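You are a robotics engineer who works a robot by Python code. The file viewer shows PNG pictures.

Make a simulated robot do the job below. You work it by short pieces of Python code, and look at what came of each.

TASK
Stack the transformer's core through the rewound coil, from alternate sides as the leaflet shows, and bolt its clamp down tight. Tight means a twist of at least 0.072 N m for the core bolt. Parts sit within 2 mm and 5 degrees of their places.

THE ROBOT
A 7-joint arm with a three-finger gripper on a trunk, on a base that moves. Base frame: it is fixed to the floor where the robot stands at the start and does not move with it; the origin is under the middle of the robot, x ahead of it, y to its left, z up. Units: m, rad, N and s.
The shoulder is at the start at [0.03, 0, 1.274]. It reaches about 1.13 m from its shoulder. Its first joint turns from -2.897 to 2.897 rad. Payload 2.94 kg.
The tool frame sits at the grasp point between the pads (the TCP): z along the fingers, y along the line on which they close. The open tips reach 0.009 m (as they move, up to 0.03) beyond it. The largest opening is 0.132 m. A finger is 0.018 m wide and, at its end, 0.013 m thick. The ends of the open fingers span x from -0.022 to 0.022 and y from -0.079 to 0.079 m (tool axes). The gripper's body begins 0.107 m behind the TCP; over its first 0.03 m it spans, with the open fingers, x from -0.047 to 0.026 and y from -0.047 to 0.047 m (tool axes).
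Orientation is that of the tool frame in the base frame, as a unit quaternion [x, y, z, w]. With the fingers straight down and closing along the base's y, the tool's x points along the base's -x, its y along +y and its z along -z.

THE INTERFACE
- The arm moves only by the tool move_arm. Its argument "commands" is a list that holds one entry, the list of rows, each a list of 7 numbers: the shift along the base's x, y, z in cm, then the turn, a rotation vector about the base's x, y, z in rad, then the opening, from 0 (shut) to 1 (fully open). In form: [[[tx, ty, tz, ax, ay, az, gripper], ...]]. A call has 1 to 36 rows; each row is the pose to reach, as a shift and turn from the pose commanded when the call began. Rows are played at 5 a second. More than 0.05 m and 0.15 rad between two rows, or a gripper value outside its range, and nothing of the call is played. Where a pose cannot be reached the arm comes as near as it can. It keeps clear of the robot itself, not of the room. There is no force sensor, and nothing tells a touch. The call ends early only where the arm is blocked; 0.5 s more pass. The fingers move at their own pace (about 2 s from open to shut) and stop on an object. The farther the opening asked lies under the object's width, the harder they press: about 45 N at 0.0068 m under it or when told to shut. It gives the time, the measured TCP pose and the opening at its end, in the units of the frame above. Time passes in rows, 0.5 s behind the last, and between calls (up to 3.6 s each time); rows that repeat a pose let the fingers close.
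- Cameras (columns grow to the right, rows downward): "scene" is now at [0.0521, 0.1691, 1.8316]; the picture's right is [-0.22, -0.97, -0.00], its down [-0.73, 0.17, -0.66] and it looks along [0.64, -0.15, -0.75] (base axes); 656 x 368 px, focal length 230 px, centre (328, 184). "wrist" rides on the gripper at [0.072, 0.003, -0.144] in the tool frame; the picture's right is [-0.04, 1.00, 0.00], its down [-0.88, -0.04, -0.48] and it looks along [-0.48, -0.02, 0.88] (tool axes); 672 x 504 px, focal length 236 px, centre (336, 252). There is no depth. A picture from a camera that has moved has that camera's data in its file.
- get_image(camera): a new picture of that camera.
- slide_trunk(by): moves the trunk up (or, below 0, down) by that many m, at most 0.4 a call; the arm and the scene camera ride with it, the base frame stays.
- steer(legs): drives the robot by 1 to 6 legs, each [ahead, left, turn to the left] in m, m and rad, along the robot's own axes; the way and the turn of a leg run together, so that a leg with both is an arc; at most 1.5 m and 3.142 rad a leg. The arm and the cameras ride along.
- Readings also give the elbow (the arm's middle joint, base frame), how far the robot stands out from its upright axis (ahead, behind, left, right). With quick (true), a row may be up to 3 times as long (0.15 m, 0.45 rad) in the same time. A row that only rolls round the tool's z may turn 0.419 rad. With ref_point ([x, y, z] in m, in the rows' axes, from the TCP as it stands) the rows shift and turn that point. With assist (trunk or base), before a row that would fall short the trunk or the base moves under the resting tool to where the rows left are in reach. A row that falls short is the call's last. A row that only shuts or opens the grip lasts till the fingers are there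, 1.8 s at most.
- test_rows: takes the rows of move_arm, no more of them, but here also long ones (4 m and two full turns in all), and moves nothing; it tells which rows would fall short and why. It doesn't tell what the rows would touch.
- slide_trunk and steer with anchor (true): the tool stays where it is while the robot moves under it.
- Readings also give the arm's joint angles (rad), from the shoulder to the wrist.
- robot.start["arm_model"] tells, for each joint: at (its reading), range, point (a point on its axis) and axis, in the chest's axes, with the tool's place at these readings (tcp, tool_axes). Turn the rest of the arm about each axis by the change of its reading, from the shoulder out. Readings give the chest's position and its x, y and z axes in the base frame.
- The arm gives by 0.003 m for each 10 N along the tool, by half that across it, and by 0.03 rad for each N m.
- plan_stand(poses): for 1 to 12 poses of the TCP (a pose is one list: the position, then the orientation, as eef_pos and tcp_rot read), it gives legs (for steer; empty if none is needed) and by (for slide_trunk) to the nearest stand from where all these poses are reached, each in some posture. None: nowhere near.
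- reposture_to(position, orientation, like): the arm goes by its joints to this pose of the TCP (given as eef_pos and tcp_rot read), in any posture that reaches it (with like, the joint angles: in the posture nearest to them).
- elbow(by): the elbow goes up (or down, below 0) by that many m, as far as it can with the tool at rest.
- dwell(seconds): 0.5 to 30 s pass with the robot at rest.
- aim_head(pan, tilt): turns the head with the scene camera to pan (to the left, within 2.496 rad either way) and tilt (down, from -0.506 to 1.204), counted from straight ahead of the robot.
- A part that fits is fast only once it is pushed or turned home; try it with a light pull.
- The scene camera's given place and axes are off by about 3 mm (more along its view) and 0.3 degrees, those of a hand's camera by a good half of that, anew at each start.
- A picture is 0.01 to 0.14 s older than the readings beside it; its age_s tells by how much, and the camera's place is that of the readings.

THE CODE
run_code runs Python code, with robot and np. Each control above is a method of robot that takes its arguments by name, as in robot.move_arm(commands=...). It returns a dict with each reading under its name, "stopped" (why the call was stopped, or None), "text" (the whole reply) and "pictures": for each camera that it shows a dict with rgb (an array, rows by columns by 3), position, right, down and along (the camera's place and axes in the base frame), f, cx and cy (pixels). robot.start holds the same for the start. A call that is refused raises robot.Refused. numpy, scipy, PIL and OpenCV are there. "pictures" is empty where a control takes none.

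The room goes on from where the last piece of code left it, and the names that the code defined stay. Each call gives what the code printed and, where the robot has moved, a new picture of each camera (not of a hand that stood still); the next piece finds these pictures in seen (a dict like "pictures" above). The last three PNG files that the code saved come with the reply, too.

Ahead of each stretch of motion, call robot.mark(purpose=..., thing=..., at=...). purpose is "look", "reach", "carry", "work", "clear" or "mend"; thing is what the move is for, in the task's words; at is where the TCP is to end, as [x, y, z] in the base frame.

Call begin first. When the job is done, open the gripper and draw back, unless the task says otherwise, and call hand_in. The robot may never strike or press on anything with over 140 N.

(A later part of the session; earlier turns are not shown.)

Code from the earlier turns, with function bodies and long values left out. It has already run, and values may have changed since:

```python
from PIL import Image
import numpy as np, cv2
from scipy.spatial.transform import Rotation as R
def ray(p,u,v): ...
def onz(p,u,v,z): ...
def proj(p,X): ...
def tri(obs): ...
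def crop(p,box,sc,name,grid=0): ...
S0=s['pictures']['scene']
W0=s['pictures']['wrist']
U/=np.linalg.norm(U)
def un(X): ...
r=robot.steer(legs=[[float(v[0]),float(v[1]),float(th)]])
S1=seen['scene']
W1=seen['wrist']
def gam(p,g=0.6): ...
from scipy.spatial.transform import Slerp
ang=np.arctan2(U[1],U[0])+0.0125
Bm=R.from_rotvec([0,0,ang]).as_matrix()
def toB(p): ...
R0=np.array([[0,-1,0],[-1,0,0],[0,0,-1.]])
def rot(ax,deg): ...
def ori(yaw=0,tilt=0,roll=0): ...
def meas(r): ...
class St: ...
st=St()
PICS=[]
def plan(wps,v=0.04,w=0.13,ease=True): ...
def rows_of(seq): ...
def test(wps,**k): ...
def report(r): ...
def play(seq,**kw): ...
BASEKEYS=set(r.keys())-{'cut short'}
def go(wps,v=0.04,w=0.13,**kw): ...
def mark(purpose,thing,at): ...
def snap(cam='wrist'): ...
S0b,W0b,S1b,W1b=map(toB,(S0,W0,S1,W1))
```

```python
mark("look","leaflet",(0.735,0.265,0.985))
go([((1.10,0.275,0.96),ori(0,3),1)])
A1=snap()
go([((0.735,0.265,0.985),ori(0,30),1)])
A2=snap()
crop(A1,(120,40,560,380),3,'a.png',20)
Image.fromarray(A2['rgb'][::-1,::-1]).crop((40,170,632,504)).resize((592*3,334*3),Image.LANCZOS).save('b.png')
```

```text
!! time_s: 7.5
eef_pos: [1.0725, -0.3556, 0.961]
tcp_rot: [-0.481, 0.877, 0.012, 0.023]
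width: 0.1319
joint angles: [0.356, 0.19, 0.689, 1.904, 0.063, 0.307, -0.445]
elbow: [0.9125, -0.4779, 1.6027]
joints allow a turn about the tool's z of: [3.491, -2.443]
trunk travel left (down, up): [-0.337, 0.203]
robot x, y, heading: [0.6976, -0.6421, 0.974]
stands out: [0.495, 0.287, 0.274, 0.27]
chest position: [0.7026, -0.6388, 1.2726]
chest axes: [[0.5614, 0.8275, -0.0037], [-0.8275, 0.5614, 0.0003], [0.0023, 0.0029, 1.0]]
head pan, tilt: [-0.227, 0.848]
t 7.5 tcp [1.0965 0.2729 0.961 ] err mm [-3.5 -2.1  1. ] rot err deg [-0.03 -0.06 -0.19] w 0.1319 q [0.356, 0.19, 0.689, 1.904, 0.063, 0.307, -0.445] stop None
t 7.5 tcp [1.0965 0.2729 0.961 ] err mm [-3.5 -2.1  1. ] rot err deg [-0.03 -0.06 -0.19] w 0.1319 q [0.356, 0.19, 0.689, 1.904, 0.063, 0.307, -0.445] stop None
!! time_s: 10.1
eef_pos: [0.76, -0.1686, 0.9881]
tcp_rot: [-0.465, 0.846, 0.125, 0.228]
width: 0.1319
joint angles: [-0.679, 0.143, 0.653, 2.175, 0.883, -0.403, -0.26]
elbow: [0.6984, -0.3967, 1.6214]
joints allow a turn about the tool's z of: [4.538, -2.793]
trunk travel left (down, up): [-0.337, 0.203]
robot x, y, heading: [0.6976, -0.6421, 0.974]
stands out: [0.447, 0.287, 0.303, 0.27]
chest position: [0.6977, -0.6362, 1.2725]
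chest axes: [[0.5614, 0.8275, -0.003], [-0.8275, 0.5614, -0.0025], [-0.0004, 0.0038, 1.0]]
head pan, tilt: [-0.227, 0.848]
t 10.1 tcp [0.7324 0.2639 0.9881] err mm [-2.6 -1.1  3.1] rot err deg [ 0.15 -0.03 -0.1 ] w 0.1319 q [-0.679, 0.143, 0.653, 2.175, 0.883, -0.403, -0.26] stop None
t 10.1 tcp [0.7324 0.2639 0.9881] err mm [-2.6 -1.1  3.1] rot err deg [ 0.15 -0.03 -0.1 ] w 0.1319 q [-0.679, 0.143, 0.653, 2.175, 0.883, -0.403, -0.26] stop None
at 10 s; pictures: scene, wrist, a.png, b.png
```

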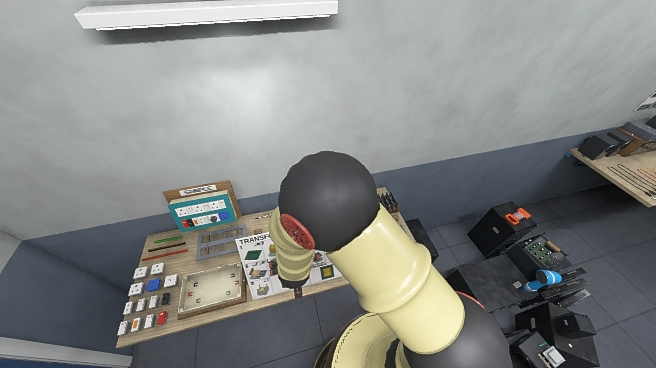

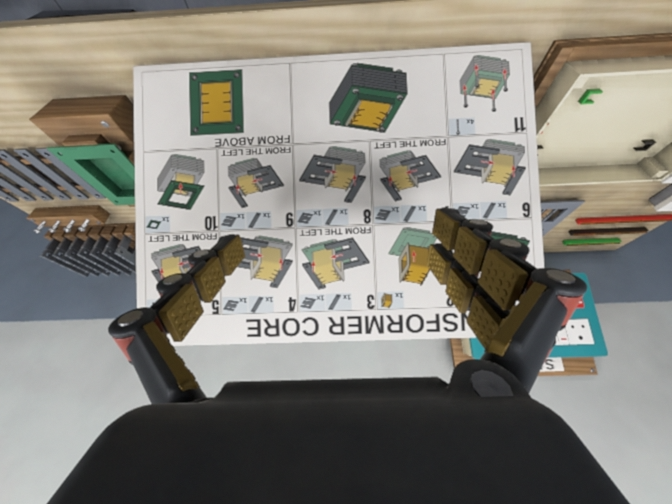

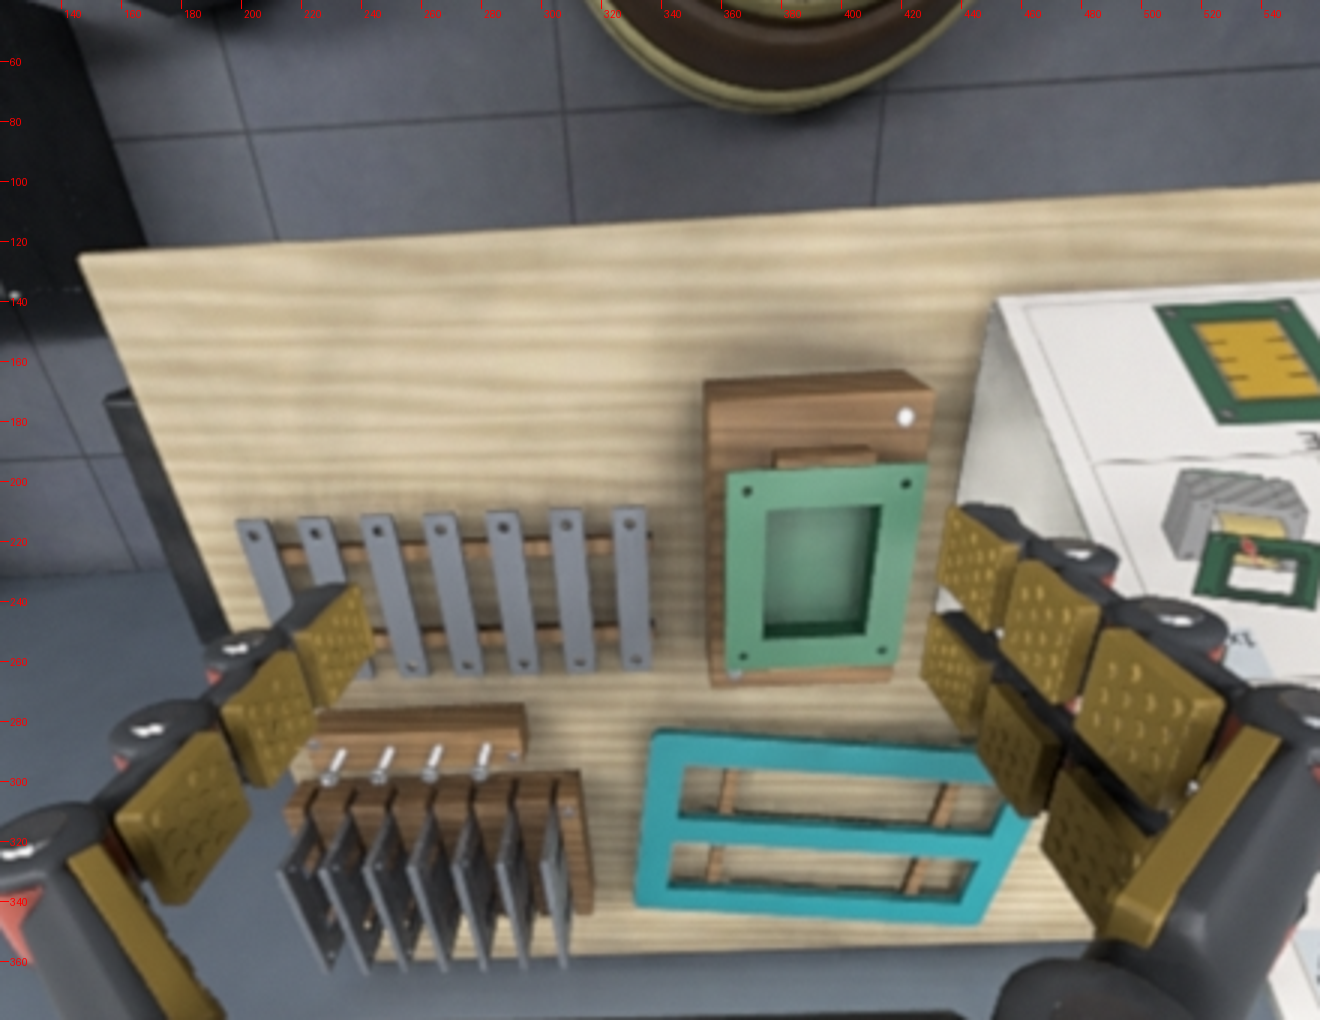

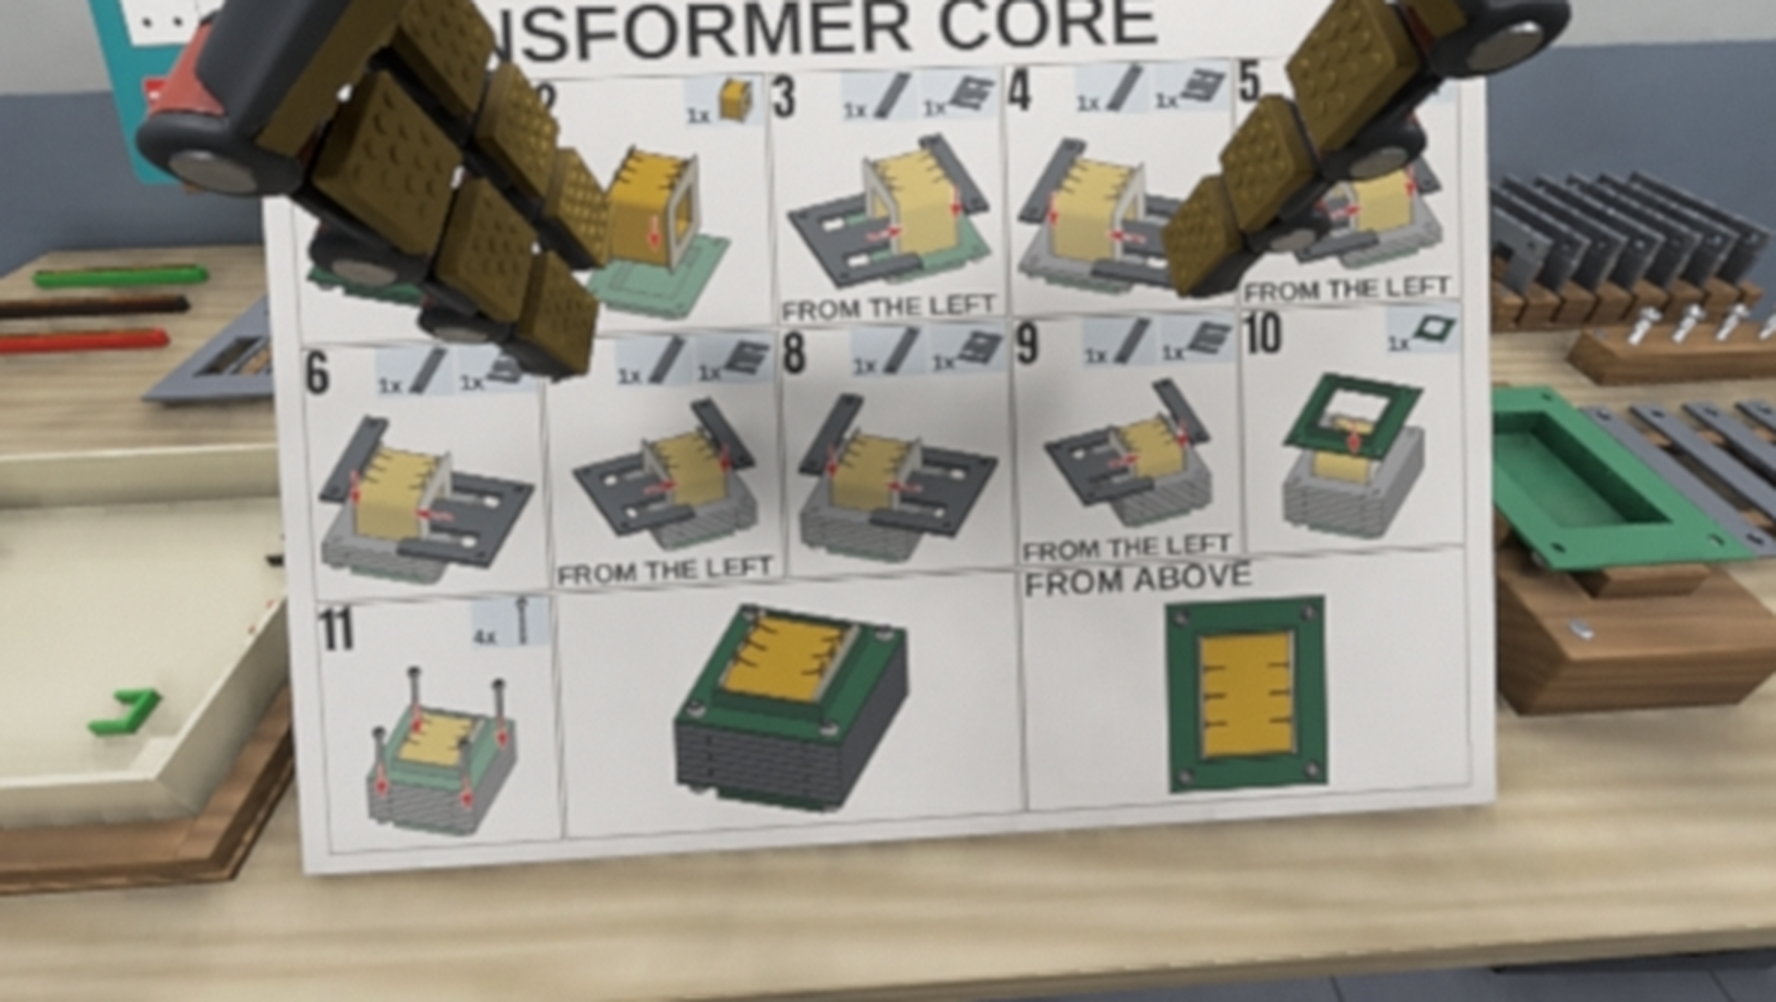

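```python
BASEKEYS|={"joints allow a turn about the tool's z of"}
def up(p,box,sc,name,flip=False,g=1.0):
    rgb=p['rgb']; x0,y0,x1,y1=box
    a=rgb[y0:y1,x0:x1]
    a=np.clip((a/255.)**g*255,0,255).astype(np.uint8)
    if flip: a=a[::-1,::-1]
    Image.fromarray(a).resize(((x1-x0)*sc,(y1-y0)*sc),Image.LANCZOS).save(name)
up(A2,(215,140,455,320),7,'a.png',True)
up(A2,(170,45,530,145),5,'b.png',True)
up(A2,(20,90,160,290),8,'c.png',True,0.7)
```

```text
at 10 s; pictures: a.png, b.png, c.png
```

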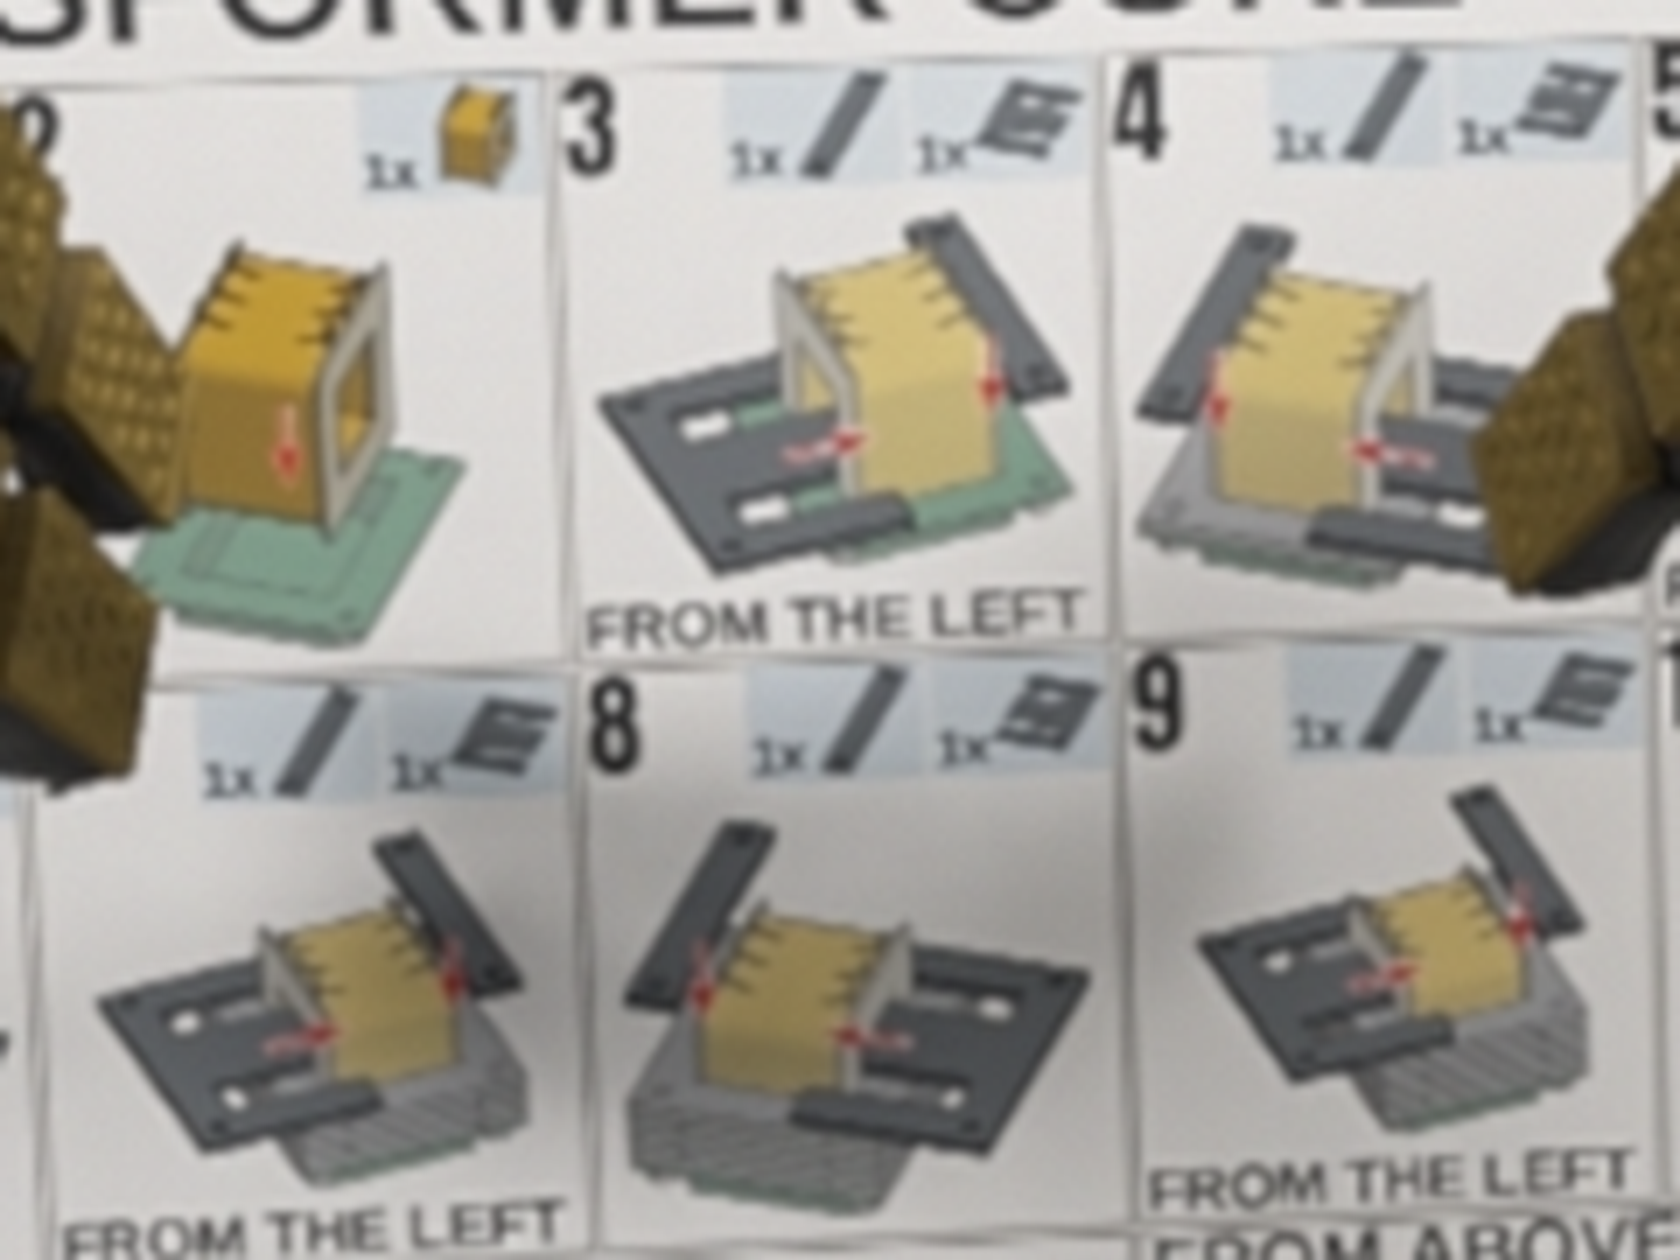

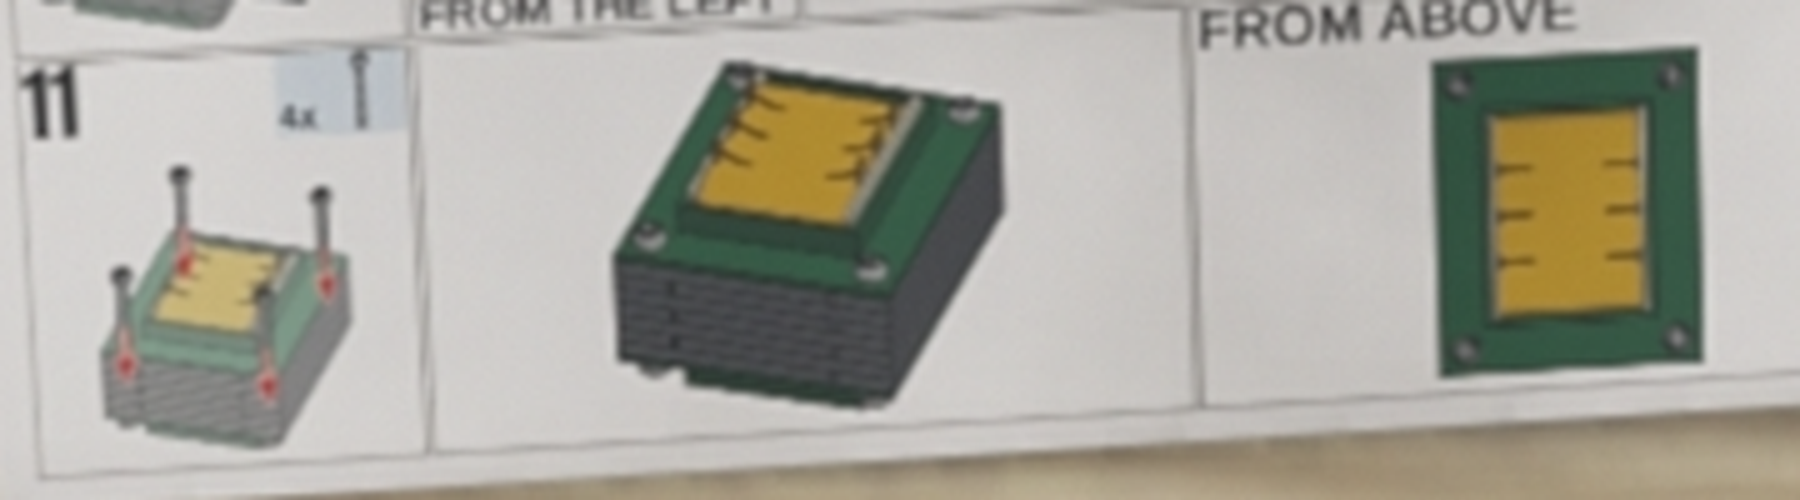

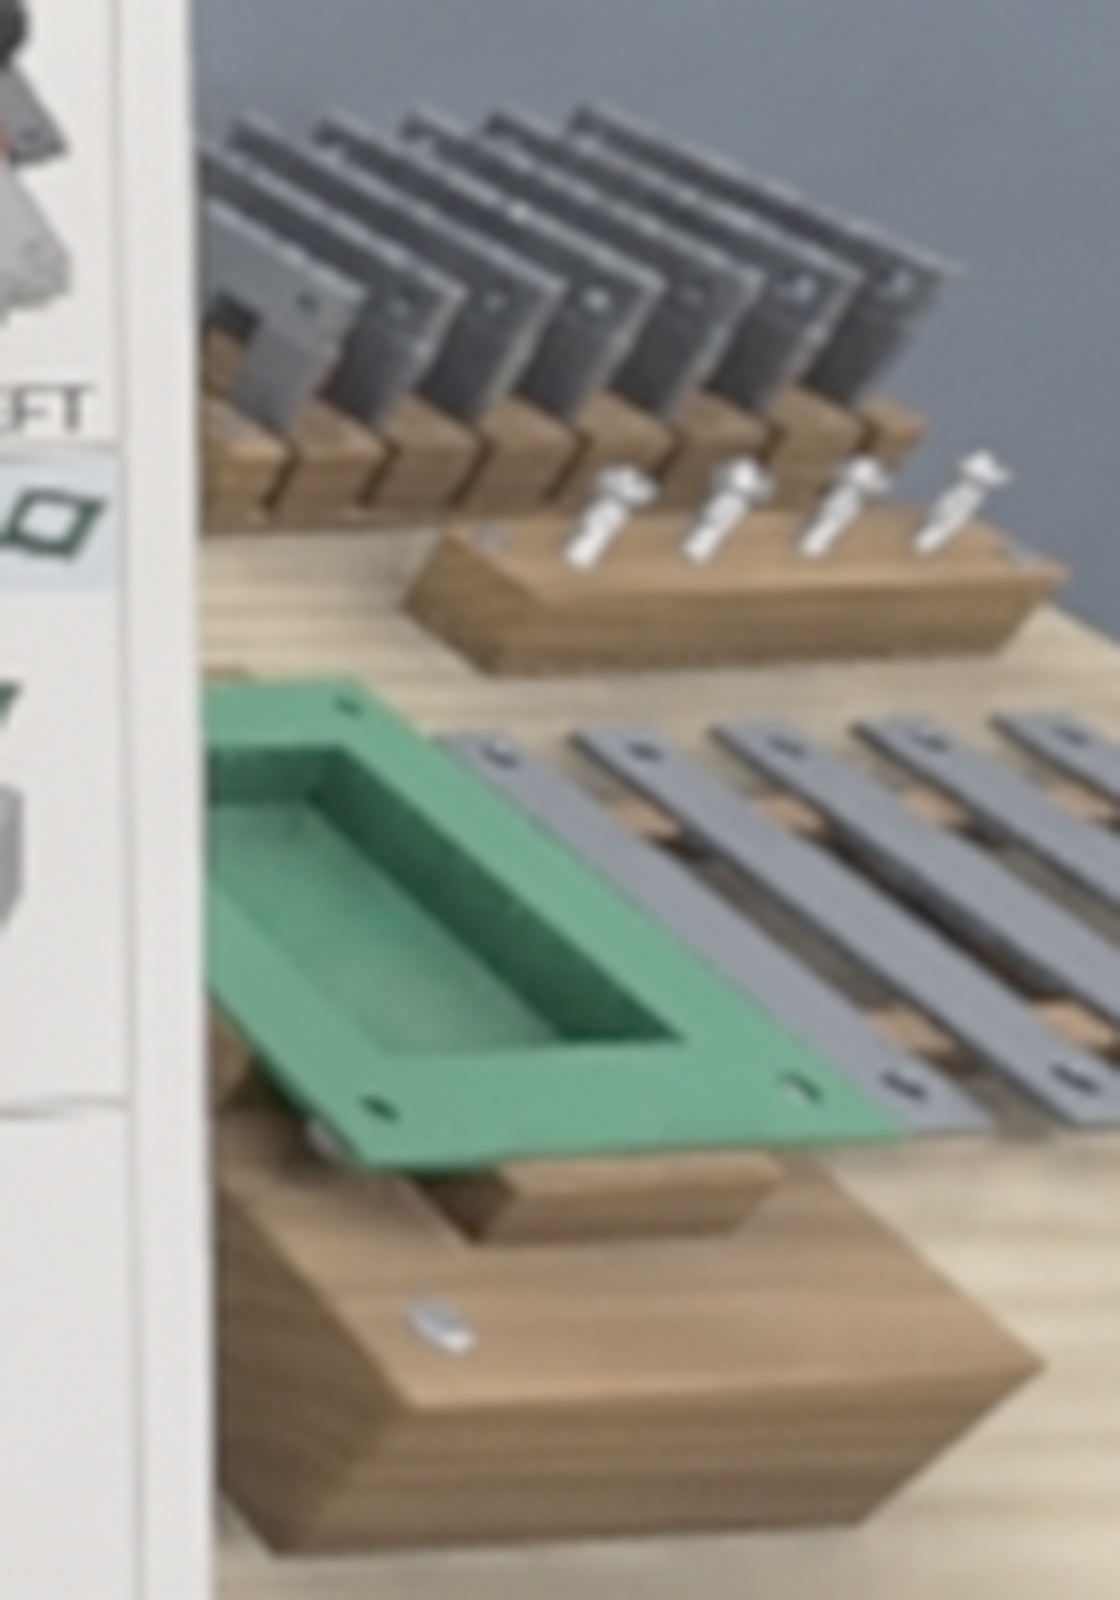

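```python
def blob(p,u,v,rad=4,dark=True,it=3):
    g=p['rgb'].astype(float).mean(2)
    for _ in range(it):
        x0,y0=int(round(u)),int(round(v))
        ys,xs=np.mgrid[y0-rad-1:y0+rad+2,x0-rad-1:x0+rad+2]
        a=g[ys,xs]; d=np.hypot(xs-u,ys-v)
        ring=(d>rad-1)&(d<=rad+.3); bg=np.median(a[ring])
        w=(bg-a) if dark else (a-bg)
        w=np.clip(w-0.25*w[d<=rad].max(),0,None)*(d<=rad)
        u,v=(w*xs).sum()/w.sum(),(w*ys).sum()/w.sum()
    return np.array([u,v])
crop(A1,(185,160,445,375),6,'a.png',10)
crop(A2,(0,90,140,290),8,'b.png',10)
def a2(x,y): return (160-x/8-.5,290-y/8-.5)
for nm,a,b in [('FL',(421,200.5),a2(378,1107)),('FR',(368,203),a2(800,1085)),('BR',(367,258),a2(348,707))]:
    pa,pb=blob(A1,*a),blob(A2,*b,3)
    print(nm,pa,pb,tri([(A1,*pa),(A2,*pb)]))
```

```text
FL [421.594  200.8961] [112.0582 150.9404] (array([0.994 , 0.2933, 0.8233]), [array([0., 0.]), array([-0., -0.])])
FR [368.6386 203.3346] [ 58.7545 153.5806] (array([1.0582, 0.2931, 0.8237]), [array([-0. , -0.1]), array([0.1, 0.1])])
BR [367.2529 258.3567] [115.9381 201.117 ] (array([1.0581, 0.3736, 0.823 ]), [array([-0., -0.]), array([0., 0.])])
at 10 s; pictures: a.png, b.png
```

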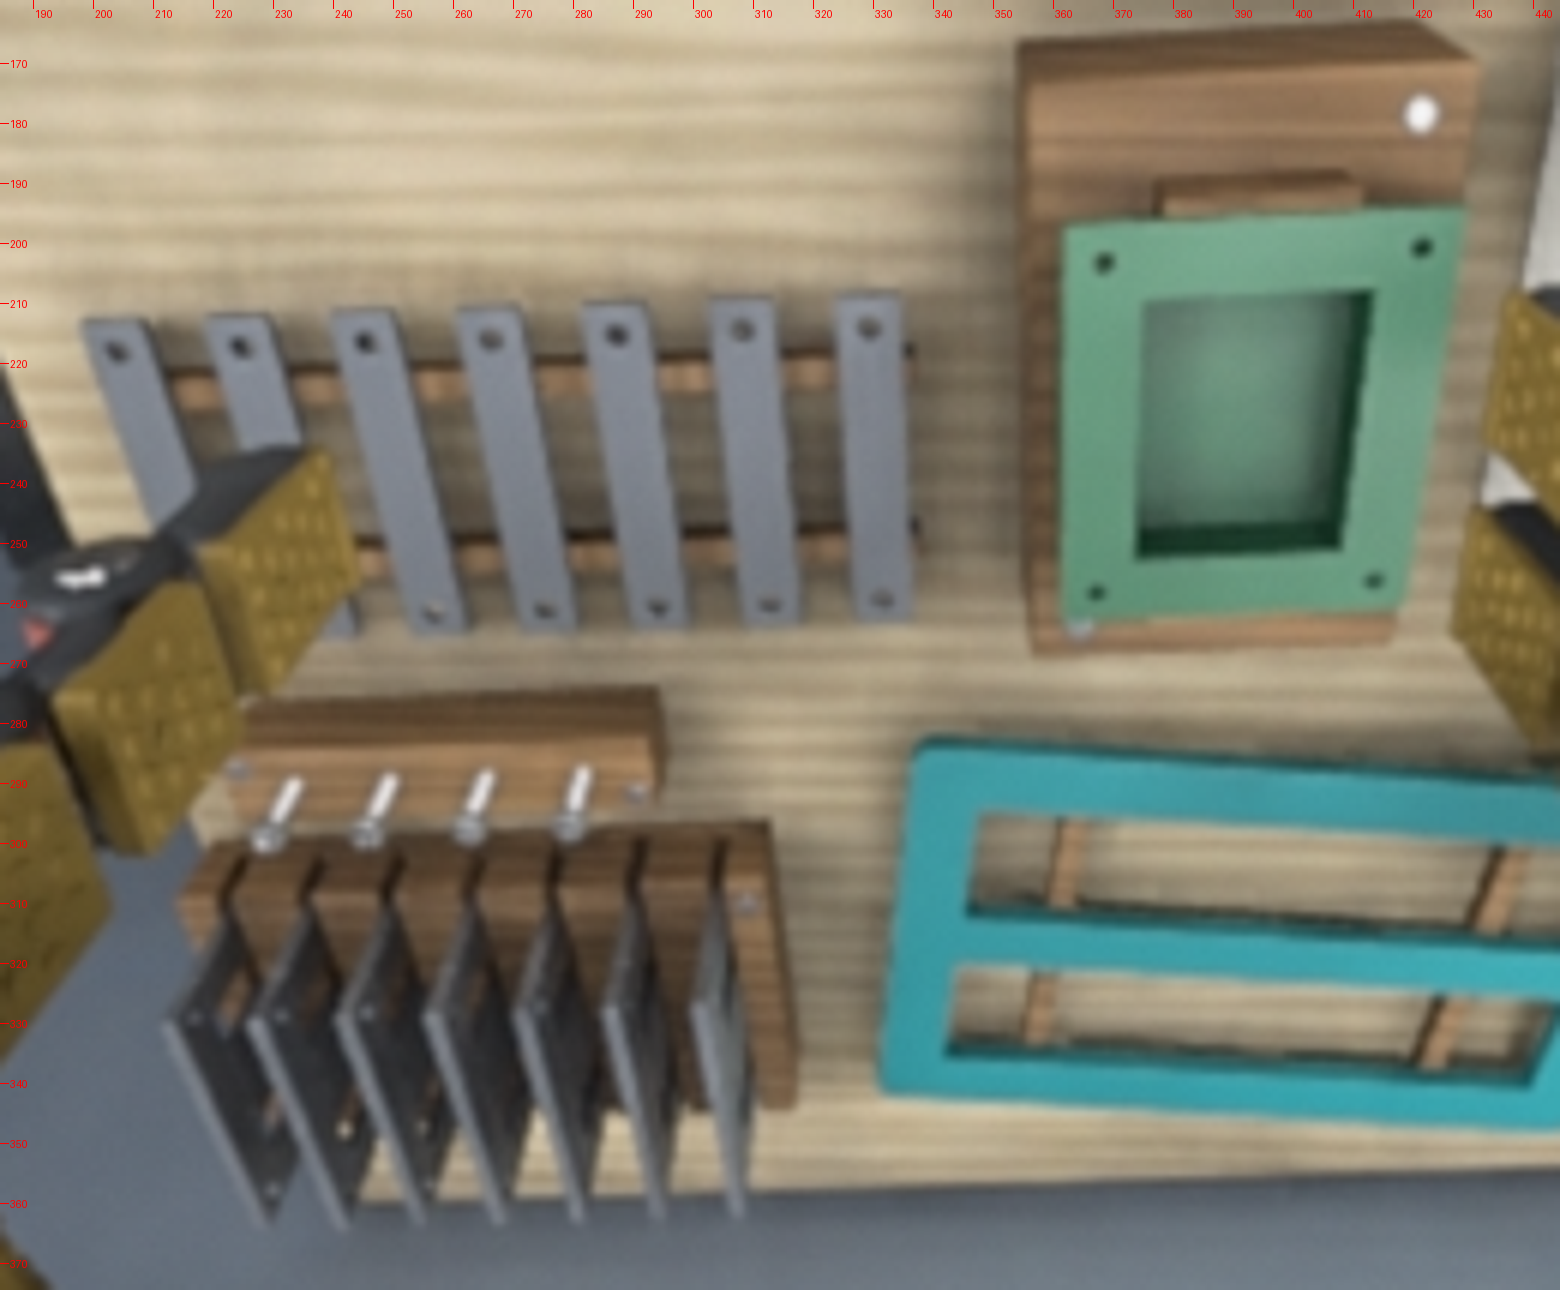

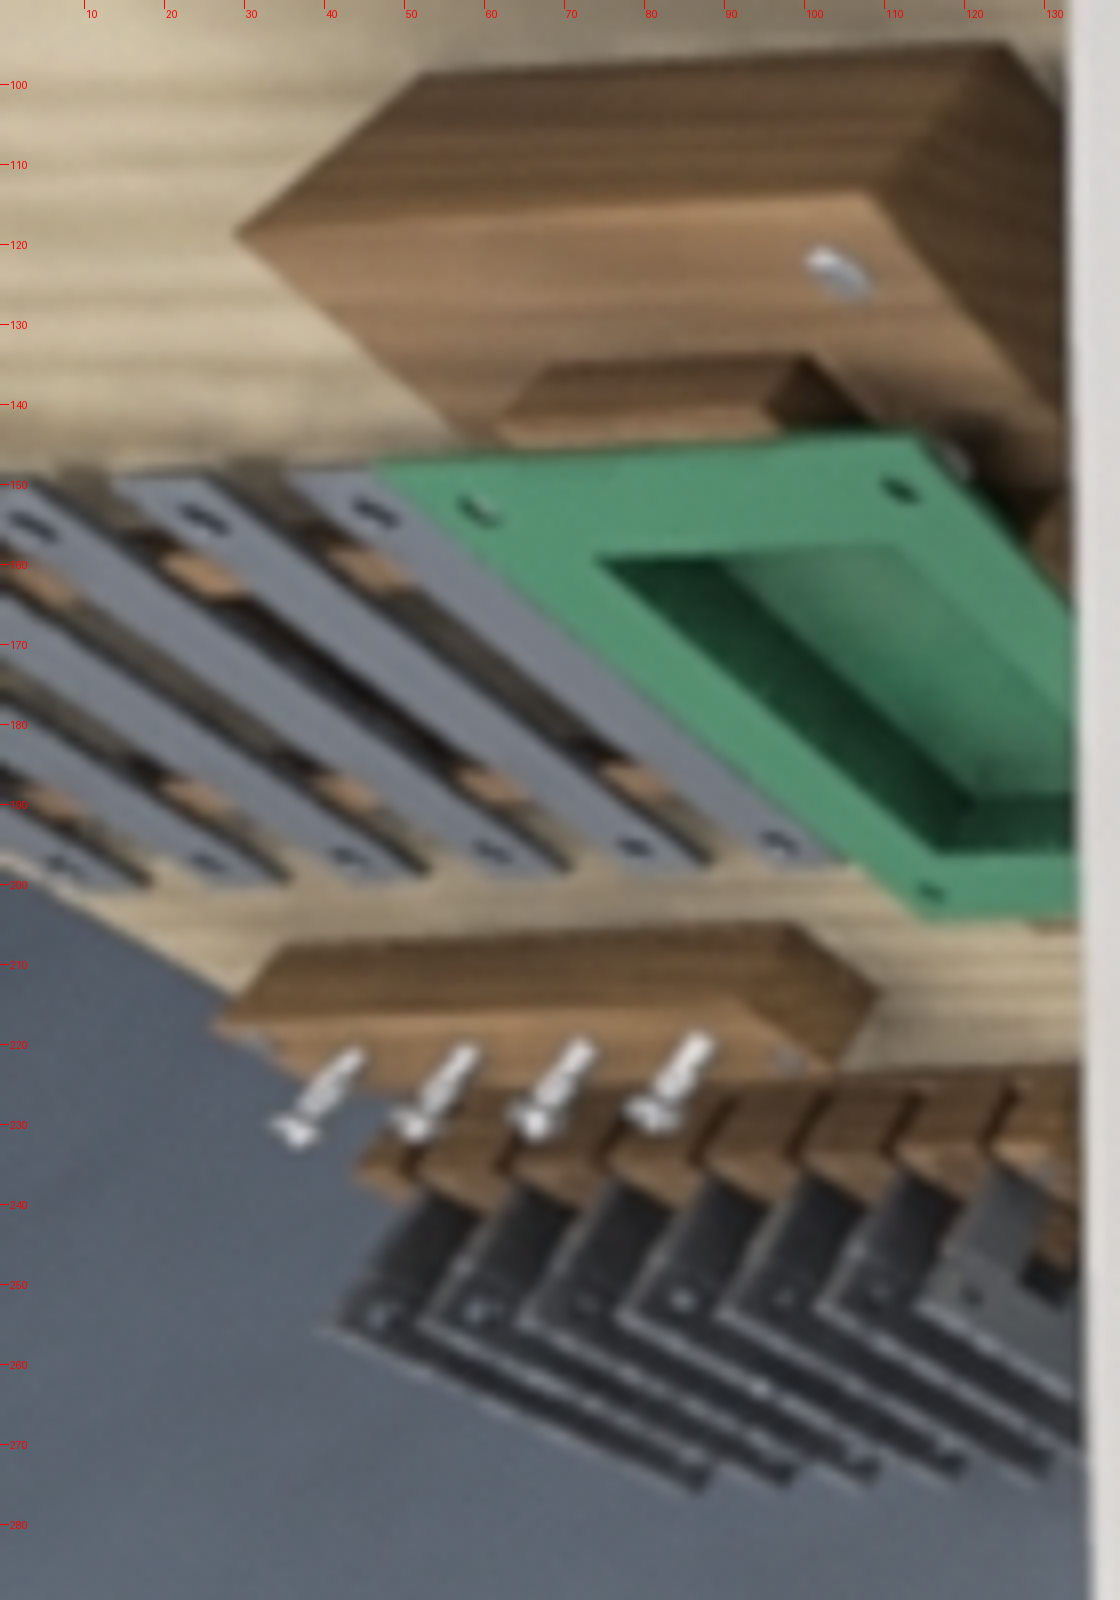

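```python
def c1(x,y): return (185+x/6-.5,160+y/6-.5)
def c2(x,y): return (x/8-.5,90+y/8-.5)
print('pocket',[onz(A1,*c1(*q),.8233) for q in [(1142,300),(1375,290),(1342,549),(1136,560)]])
print('pocket A2',[onz(A2,*c2(*q),.8233) for q in [(595,556),(897,540),(935,853)]])
print('floor corner',tri([(A1,*c1(1140,527)),(A2,*c2(975,793))]))
print('outer',[onz(A1,*c1(*q),.8233) for q in [(1062,224),(1467,207),(1405,610),(1060,622)]])
for a,b in [((869,328),(374,510)),((743,329),(203,518)),((617,335),(33,526)),((882,598),(778,843)),((770,605),(634,847)),((657,607),(491,853)),((545,610),(346,857)),((432,612),(205,864))]:
    print('I',tri([(A1,*c1(*a)),(A2,*c2(*b))]))
for a,b in [((570,826),(652,1114)),((470,828),(534,1122)),((368,832),(414,1126)),((267,838),(296,1131)),((584,770),(702,1038)),((296,781),(357,1050))]:
    print('bolt',tri([(A1,*c1(*a)),(A2,*c2(*b))]))
for a,b in [((698,1003),(920,1305)),((610,1006),(818,1306)),((521,1010),(720,1314)),((432,1013),(620,1317)),((344,1016),(522,1322)),((256,1018),(422,1326)),((170,1020),(328,1330)),((268,1225),(700,1495)),((345,1228),(785,1487)),((580,1222),(1045,1478))]:
    print('E',tri([(A1,*c1(*a)),(A2,*c2(*b))]))
print('block',tri([(A1,*c1(1018,42)),(A2,*c2(420,73))]),tri([(A1,*c1(1030,85)),(A2,*c2(232,234))]),tri([(A1,*c1(1478,60)),(A2,*c2(870,192))]))
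print('boltblock',tri([(A1,*c1(650,735)),(A2,*c2(742,998))]),tri([(A1,*c1(660,686)),(A2,*c2(790,922))]))
print('rack',tri([(A1,*c1(178,900)),(A2,*c2(355,1172))]))
def w1(x,y): return (310+x/4-.5,130+y/4-.5)
def s1(x,y): return (220+x/7-.5,175+y/7-.5)
def s0(x,y): return (200+x/5-.5,110+y/5-.5)
print('sd tip',tri([(W1b,*w1(1373,810)),(S1b,*s1(240,308)),(S0b,*s0(422,500))]))
print('sd butt',tri([(W1b,*w1(1040,845)),(S1b,*s1(502,240)),(S0b,*s0(490,367))]))
print('sd neck',tri([(W1b,*w1(1228,830)),(S1b,*s1(372,272)),(S0b,*s0(458,436))]))
print('coil',tri([(W1b,*w1(1150,728)),(S0b,*s0(612,349))]))
print('clamp',onz(S0b,*s0(578,451),.765))
```

```text
pocket [array([1.0503, 0.3017, 0.8233]), array([1.0025, 0.3018, 0.8233]), array([1.0023, 0.3641, 0.8233]), array([1.0492, 0.3648, 0.8233])]
pocket A2 [array([1.0484, 0.3013, 0.8233]), array([1.0014, 0.3012, 0.8233]), array([1.0487, 0.3635, 0.8233])]
floor corner (array([1.0467, 0.3631, 0.8099]), [array([-0.1, -0.5]), array([0.3, 0.5])])
outer [array([1.0669, 0.2848, 0.8233]), array([0.9864, 0.2852, 0.8233]), array([0.9857, 0.3816, 0.8233]), array([1.0665, 0.3812, 0.8233])]
I (array([1.1086, 0.3123, 0.7976]), [array([-0.5, -2.3]), array([2.2, 2.5])])
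I (array([1.1372, 0.3117, 0.7975]), [array([-0.5, -2. ]), array([2.1, 2.1])])
I (array([1.1661, 0.3118, 0.7974]), [array([-0.5, -2. ]), array([2.3, 2.2])])
I (array([1.1097, 0.3858, 0.7982]), [array([-0.3, -1.6]), array([1. , 1.6])])
I (array([1.1383, 0.3858, 0.7983]), [array([-0.4, -2. ]), array([1.4, 1.9])])
I (array([1.167 , 0.3854, 0.7982]), [array([-0.4, -1.9]), array([1.3, 1.8])])
I (array([1.1956, 0.3848, 0.7983]), [array([-0.4, -1.9]), array([1.5, 1.8])])
I (array([1.2245, 0.3846, 0.7981]), [array([-0.4, -1.7]), array([1.4, 1.6])])
bolt (array([1.1988, 0.4535, 0.8065]), [array([-0. , -0.2]), array([0.1, 0.2])])
bolt (array([1.2263, 0.4533, 0.8068]), [array([0. , 0.1]), array([-0. , -0.1])])
bolt (array([1.2548, 0.4536, 0.8064]), [array([ 0., -0.]), array([-0., -0.])])
bolt (array([1.2834, 0.4544, 0.8061]), [array([-0. , -0.2]), array([0.1, 0.1])])
bolt (array([1.1991, 0.453 , 0.7842]), [array([0. , 0.1]), array([-0. , -0.1])])
bolt (array([1.2839, 0.4541, 0.7826]), [array([-0. , -0.1]), array([0.1, 0.1])])
E (array([1.1663, 0.5004, 0.8294]), [array([0. , 0.2]), array([-0.1, -0.2])])
E (array([1.1909, 0.4999, 0.8293]), [array([ 0. , -0.1]), array([0., 0.])])
E (array([1.2158, 0.5006, 0.8296]), [array([0. , 0.1]), array([-0.1, -0.1])])
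E (array([1.2409, 0.5007, 0.8293]), [array([0. , 0.1]), array([-0. , -0.1])])
E (array([1.2658, 0.5011, 0.8292]), [array([0. , 0.2]), array([-0.1, -0.2])])
E (array([1.2907, 0.5009, 0.8292]), [array([0. , 0.2]), array([-0.1, -0.2])])
E (array([1.3156, 0.5016, 0.8286]), [array([0.1, 0.3]), array([-0.2, -0.3])])
E (array([1.3158, 0.5979, 0.8273]), [array([0. , 0.1]), array([-0. , -0.1])])
E (array([1.2916, 0.599 , 0.8267]), [array([ 0. , -0.7]), array([0.1, 0.5])])
E (array([1.2171, 0.6009, 0.8258]), [array([-0. , -0.7]), array([0.1, 0.5])])
block (array([1.0715, 0.2621, 0.7609]), [array([-0. , -0.1]), array([0.2, 0.2])]) (array([1.0718, 0.262 , 0.804 ]), [array([0. , 0.1]), array([-0.1, -0.1])]) (array([0.981 , 0.2617, 0.8028]), [array([0. , 0.2]), array([-0.1, -0.1])])
boltblock (array([1.1785, 0.4412, 0.7837]), [array([-0. , -0.1]), array([0.1, 0.1])]) (array([1.179 , 0.4411, 0.7607]), [array([-0. , -0.1]), array([0.1, 0.1])])
rack (array([1.3314, 0.4971, 0.7848]), [array([ 0. , -0.2]), array([0.1, 0.1])])
sd tip (array([0.5588, 0.6441, 0.7749]), [array([2.7, 2.5]), array([1.3, 0.1]), array([-0.1,  1.1])])
sd butt (array([0.7617, 0.6521, 0.78  ]), [array([1.4, 2.3]), array([0.8, 0.2]), array([0. , 0.8])])
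sd neck (array([0.6555, 0.645 , 0.7808]), [array([0.5, 1.9]), array([0.2, 0.6]), array([-0. ,  0.2])])
coil (array([0.8049, 0.5071, 0.8255]), [array([-0.2,  1.1]), array([0.3, 0.3])])
clamp [0.6939 0.5113 0.765 ]
at 10 s; pictures: none, as the robot has not moved
```

```python
for a,b in [((743,329),(374,510)),((617,335),(203,518)),((491,340),(33,526)),((770,605),(778,843)),((657,607),(634,847)),((545,610),(491,853)),((432,612),(346,857))]:
    print('I',tri([(A1,*c1(*a)),(A2,*c2(*b))]))
def ortho(p,box,z,res=0.0004,name=None,g=1.0,grid=0.01):
    u0,n0,u1,n1=box
    us=np.arange(u0,u1,res);ns=np.arange(n1,n0,-res)
    X=np.stack([*np.meshgrid(us,ns),np.full((len(ns),len(us)),z)],-1)
    uv=proj(p,X).astype(np.float32)
    a=cv2.remap(p['rgb'],uv[...,0],uv[...,1],cv2.INTER_CUBIC)
    a=np.clip((a/255.)**g*255,0,255).astype(np.uint8)
    im=Image.fromarray(a)
    if grid:
        from PIL import ImageDraw
        d=ImageDraw.Draw(im)
        for u in np.arange(np.ceil(u0/grid)*grid,u1,grid):
            x=(u-u0)/res; d.line([(x,0),(x,7)],fill=(255,0,0)); d.text((x+2,7),'%d'%round(u*1000),fill=(255,0,0))
        for n in np.arange(np.ceil(n0/grid)*grid,n1,grid):
            y=(n1-n)/res; d.line([(0,y),(7,y)],fill=(255,0,0)); d.text((9,y-5),'%d'%round(n*1000),fill=(255,0,0))
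    if name: im.save(name)
    return im
ortho(A1,(0.92,0.22,1.36,0.48),0.777,0.0003,'a.png',grid=0.02)
crop(W0,(100,190,600,420),3,'b.png',20)
```

```text
I (array([1.1403, 0.3243, 0.7735]), [array([-0., -0.]), array([0.1, 0.1])])
I (array([1.1716, 0.3243, 0.7734]), [array([-0. , -0.1]), array([0.1, 0.1])])
I (array([1.203 , 0.3243, 0.7732]), [array([-0. , -0.1]), array([0.1, 0.1])])
I (array([1.1416, 0.4051, 0.7739]), [array([-0. , -0.2]), array([0.1, 0.2])])
I (array([1.1729, 0.4046, 0.7735]), [array([-0. , -0.2]), array([0.1, 0.1])])
I (array([1.2039, 0.4042, 0.7736]), [array([-0. , -0.1]), array([0.1, 0.1])])
I (array([1.2354, 0.4036, 0.7734]), [array([-0. , -0.1]), array([0., 0.])])
at 10 s; pictures: a.png, b.png
```

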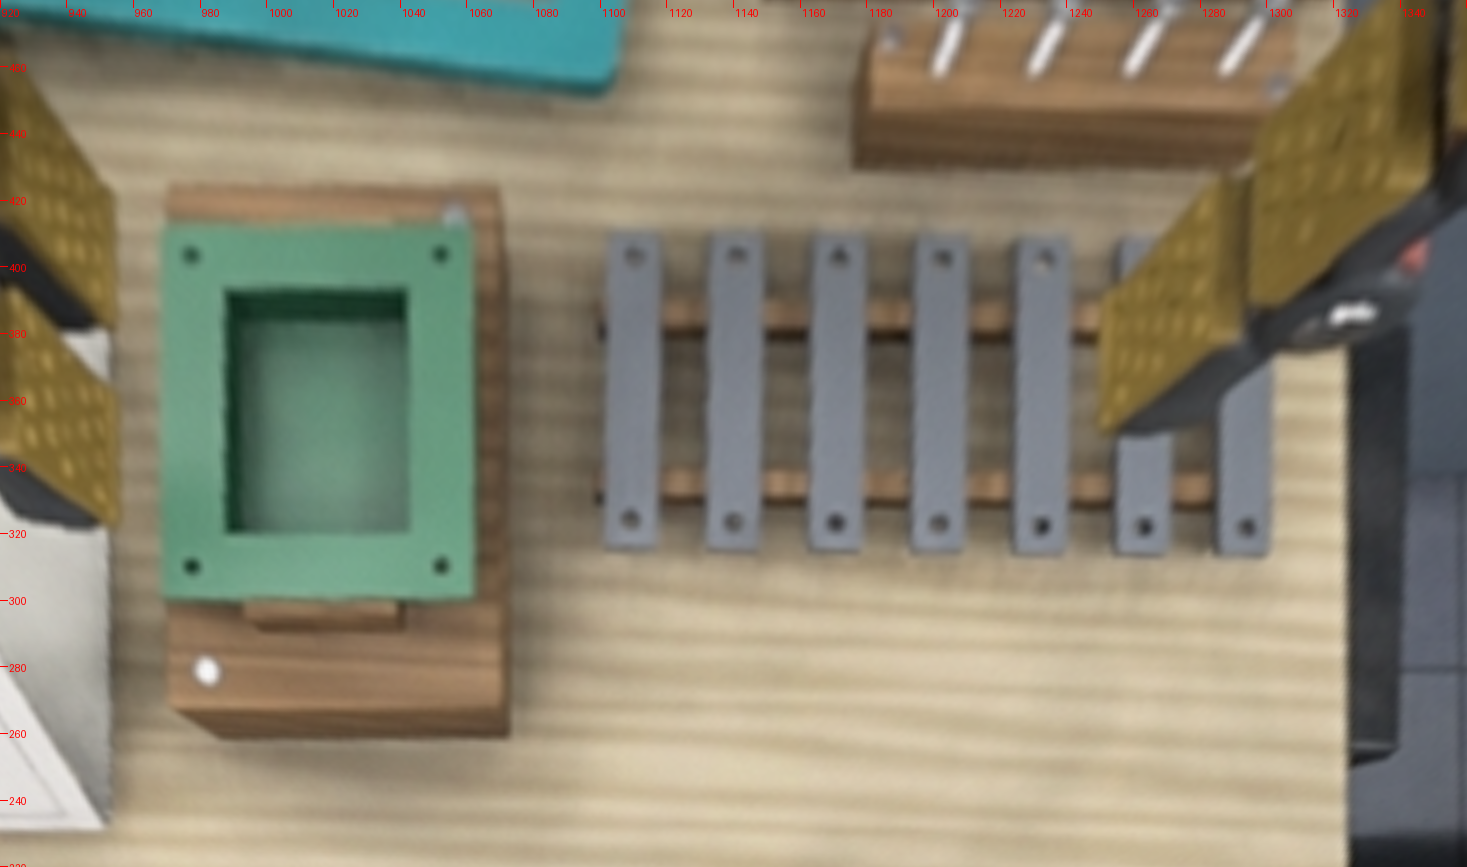

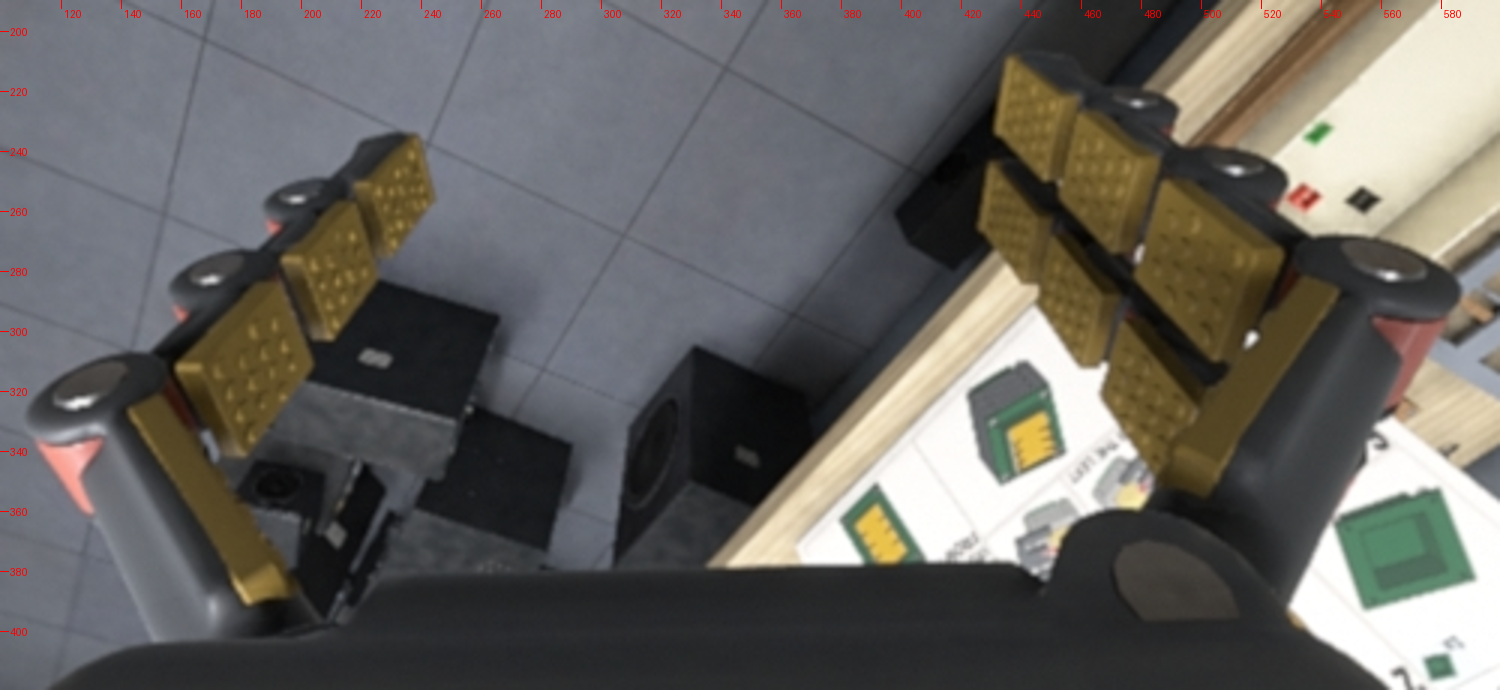

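```python
def toT(p):
    q=dict(p);Rr=p['R']
    q['position']=Rr.T@(p['position']-p['tcp'])
    for k in ('right','down','along'): q[k]=Rr.T@p[k]
    return q
for P in (A1,A2):
    T=toT(P);print(T['position'],T['right'],T['down'],T['along'],T['f'])
def onplane(p,u,v,ax,val):
    o,d=ray(p,u,v); return o+d*(val-o[ax])/d[ax]
def f3(x,y): return (100+x/3-.5,190+y/3-.5)
T=toT(A1)
for q in [(418,136),(435,200),(390,256),(357,188),(345,204),(376,277),(332,341),(288,262),(272,283),(312,362),(244,457),(180,375)]:
    print('single',onplane(T,*f3(*q),1,-0.066))
for q in [(1008,58),(994,130),(1044,182),(1068,102),(1082,112),(1061,193),(1120,256),(1152,160),(1170,180),(1136,277),(1216,360),(1272,255),(990,165),(977,232),(1022,284),(1040,214)]:
    print('pair',onplane(T,*f3(*q),1,0.066))
print('knuckle',onplane(T,*f3(95,385),0,0.011),onplane(T,*f3(28,412),0,0.011),onplane(T,*f3(1383,262),0,0.024),onplane(T,*f3(1460,290),0,0.024))
print('knuckle2',onplane(T,*f3(215,270),0,0.010),onplane(T,*f3(170,288),0,0.010),onplane(T,*f3(298,197),0,0.0095),onplane(T,*f3(265,208),0,0.0095))
```

```text
[ 0.0738  0.0025 -0.1435] [-0.0435  0.9991  0.0004] [-0.8783 -0.038  -0.4765] [-0.4762 -0.021   0.8792] 236.5
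[ 0.0727  0.0035 -0.1438] [-0.0449  0.9991  0.001 ] [-0.8791 -0.0389 -0.475 ] [-0.4745 -0.0222  0.8801] 236.5
single [ 0.0108 -0.066   0.0025]
single [-0.0059 -0.066   0.0027]
single [-0.0043 -0.066  -0.0232]
single [ 0.0135 -0.066  -0.0271]
single [ 0.0131 -0.066  -0.0324]
single [-0.0045 -0.066  -0.0302]
single [-0.0048 -0.066  -0.0487]
single [ 0.0137 -0.066  -0.0517]
single [ 0.0133 -0.066  -0.0566]
single [-0.0037 -0.066  -0.055 ]
single [-0.0037 -0.066  -0.0743]
single [ 0.0142 -0.066  -0.0771]
pair [0.0216 0.066  0.0074]
pair [0.0038 0.066  0.0087]
pair [ 0.0048  0.066  -0.0191]
pair [ 0.0229  0.066  -0.0218]
pair [ 0.0231  0.066  -0.0272]
pair [ 0.0062  0.066  -0.0262]
pair [ 0.0066  0.066  -0.0479]
pair [ 0.0245  0.066  -0.0491]
pair [ 0.0238  0.066  -0.0541]
pair [ 0.0061  0.066  -0.0531]
pair [ 0.0069  0.066  -0.0726]
pair [ 0.0247  0.066  -0.0745]
pair [-0.0049  0.066   0.0078]
pair [-0.0245  0.066   0.0091]
pair [-0.0204  0.066  -0.0186]
pair [-0.002   0.066  -0.0201]
knuckle [ 0.011  -0.08   -0.0749] [ 0.011  -0.085  -0.0793] [ 0.024   0.078  -0.0757] [ 0.024   0.0816 -0.0813]
knuckle2 [ 0.01   -0.0815 -0.0476] [ 0.01   -0.0859 -0.0523] [ 0.0095 -0.081  -0.0222] [ 0.0095 -0.0854 -0.0262]
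at 10 s; pictures: none, as the robot has not moved
```

```python
def smooth(wps,v=0.04,w=0.12,rad=0.04):
    """polyline with rounded corners; wps: (pos,R,grip)"""
    P=[st.p]+[np.array(x[0],float) for x in wps]; Rs=[st.R]+[x[1] for x in wps]; G=[x[2] for x in wps]
    seg=[max(np.linalg.norm(P[i+1]-P[i])/v,R.from_matrix(Rs[i+1]@Rs[i].T).magnitude()/w,1e-3) for i in range(len(wps))]
    Tt=np.r_[0,np.cumsum(seg)]; n=max(1,int(np.ceil(Tt[-1]-1e-6)))
    sl=Slerp(Tt,R.from_matrix(np.array(Rs))); P=np.array(P)
    def pos(t): return np.array([np.interp(t,Tt,P[:,k]) for k in range(3)])
    out=[]
    for t in np.linspace(0,Tt[-1],n+1)[1:]:
        h=min(rad/v,t,Tt[-1]-t)
        p=np.mean([pos(x) for x in np.linspace(t-h,t+h,9)],0)
        i=min(np.searchsorted(Tt,t-1e-9)-1,len(G)-1)
        out.append((p,sl(min(t,Tt[-1])).as_matrix(),G[i]))
    return out
def flow(wps,v=0.04,w=0.12,rad=0.04,**kw): return play(smooth(wps,v,w,rad),**kw)
def testseq(seq):
    if len(seq)>36: seq=[seq[int(round(i))] for i in np.linspace(0,len(seq)-1,36)]
    t=robot.test_rows(commands=[rows_of(seq)])['text'];print(t);return t.startswith('every row')
seq=smooth([((0.75,0.29,1.09),ori(0,15),1),((0.78,0.46,1.08),ori(0,0),1),((0.795,0.52,1.02),ori(0,-3),1)])
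if testseq(seq):
    mark("reach","coil",(0.805,0.507,0.83))
    play(seq); B1=snap()
    crop(B1,(200,100,560,330),4,'a.png',20)
```

```text
would fall short: row 4, 5, 6, 7, 8, 9, 10 (row 4: joint 5 at its end (1 is at the shoulder); short by 0.008 m and 0.017 rad; another posture of the arm reaches the last pose; with assist the robot looks for a place from which the rows are in reach)
at 10 s; pictures: scene, wrist
```

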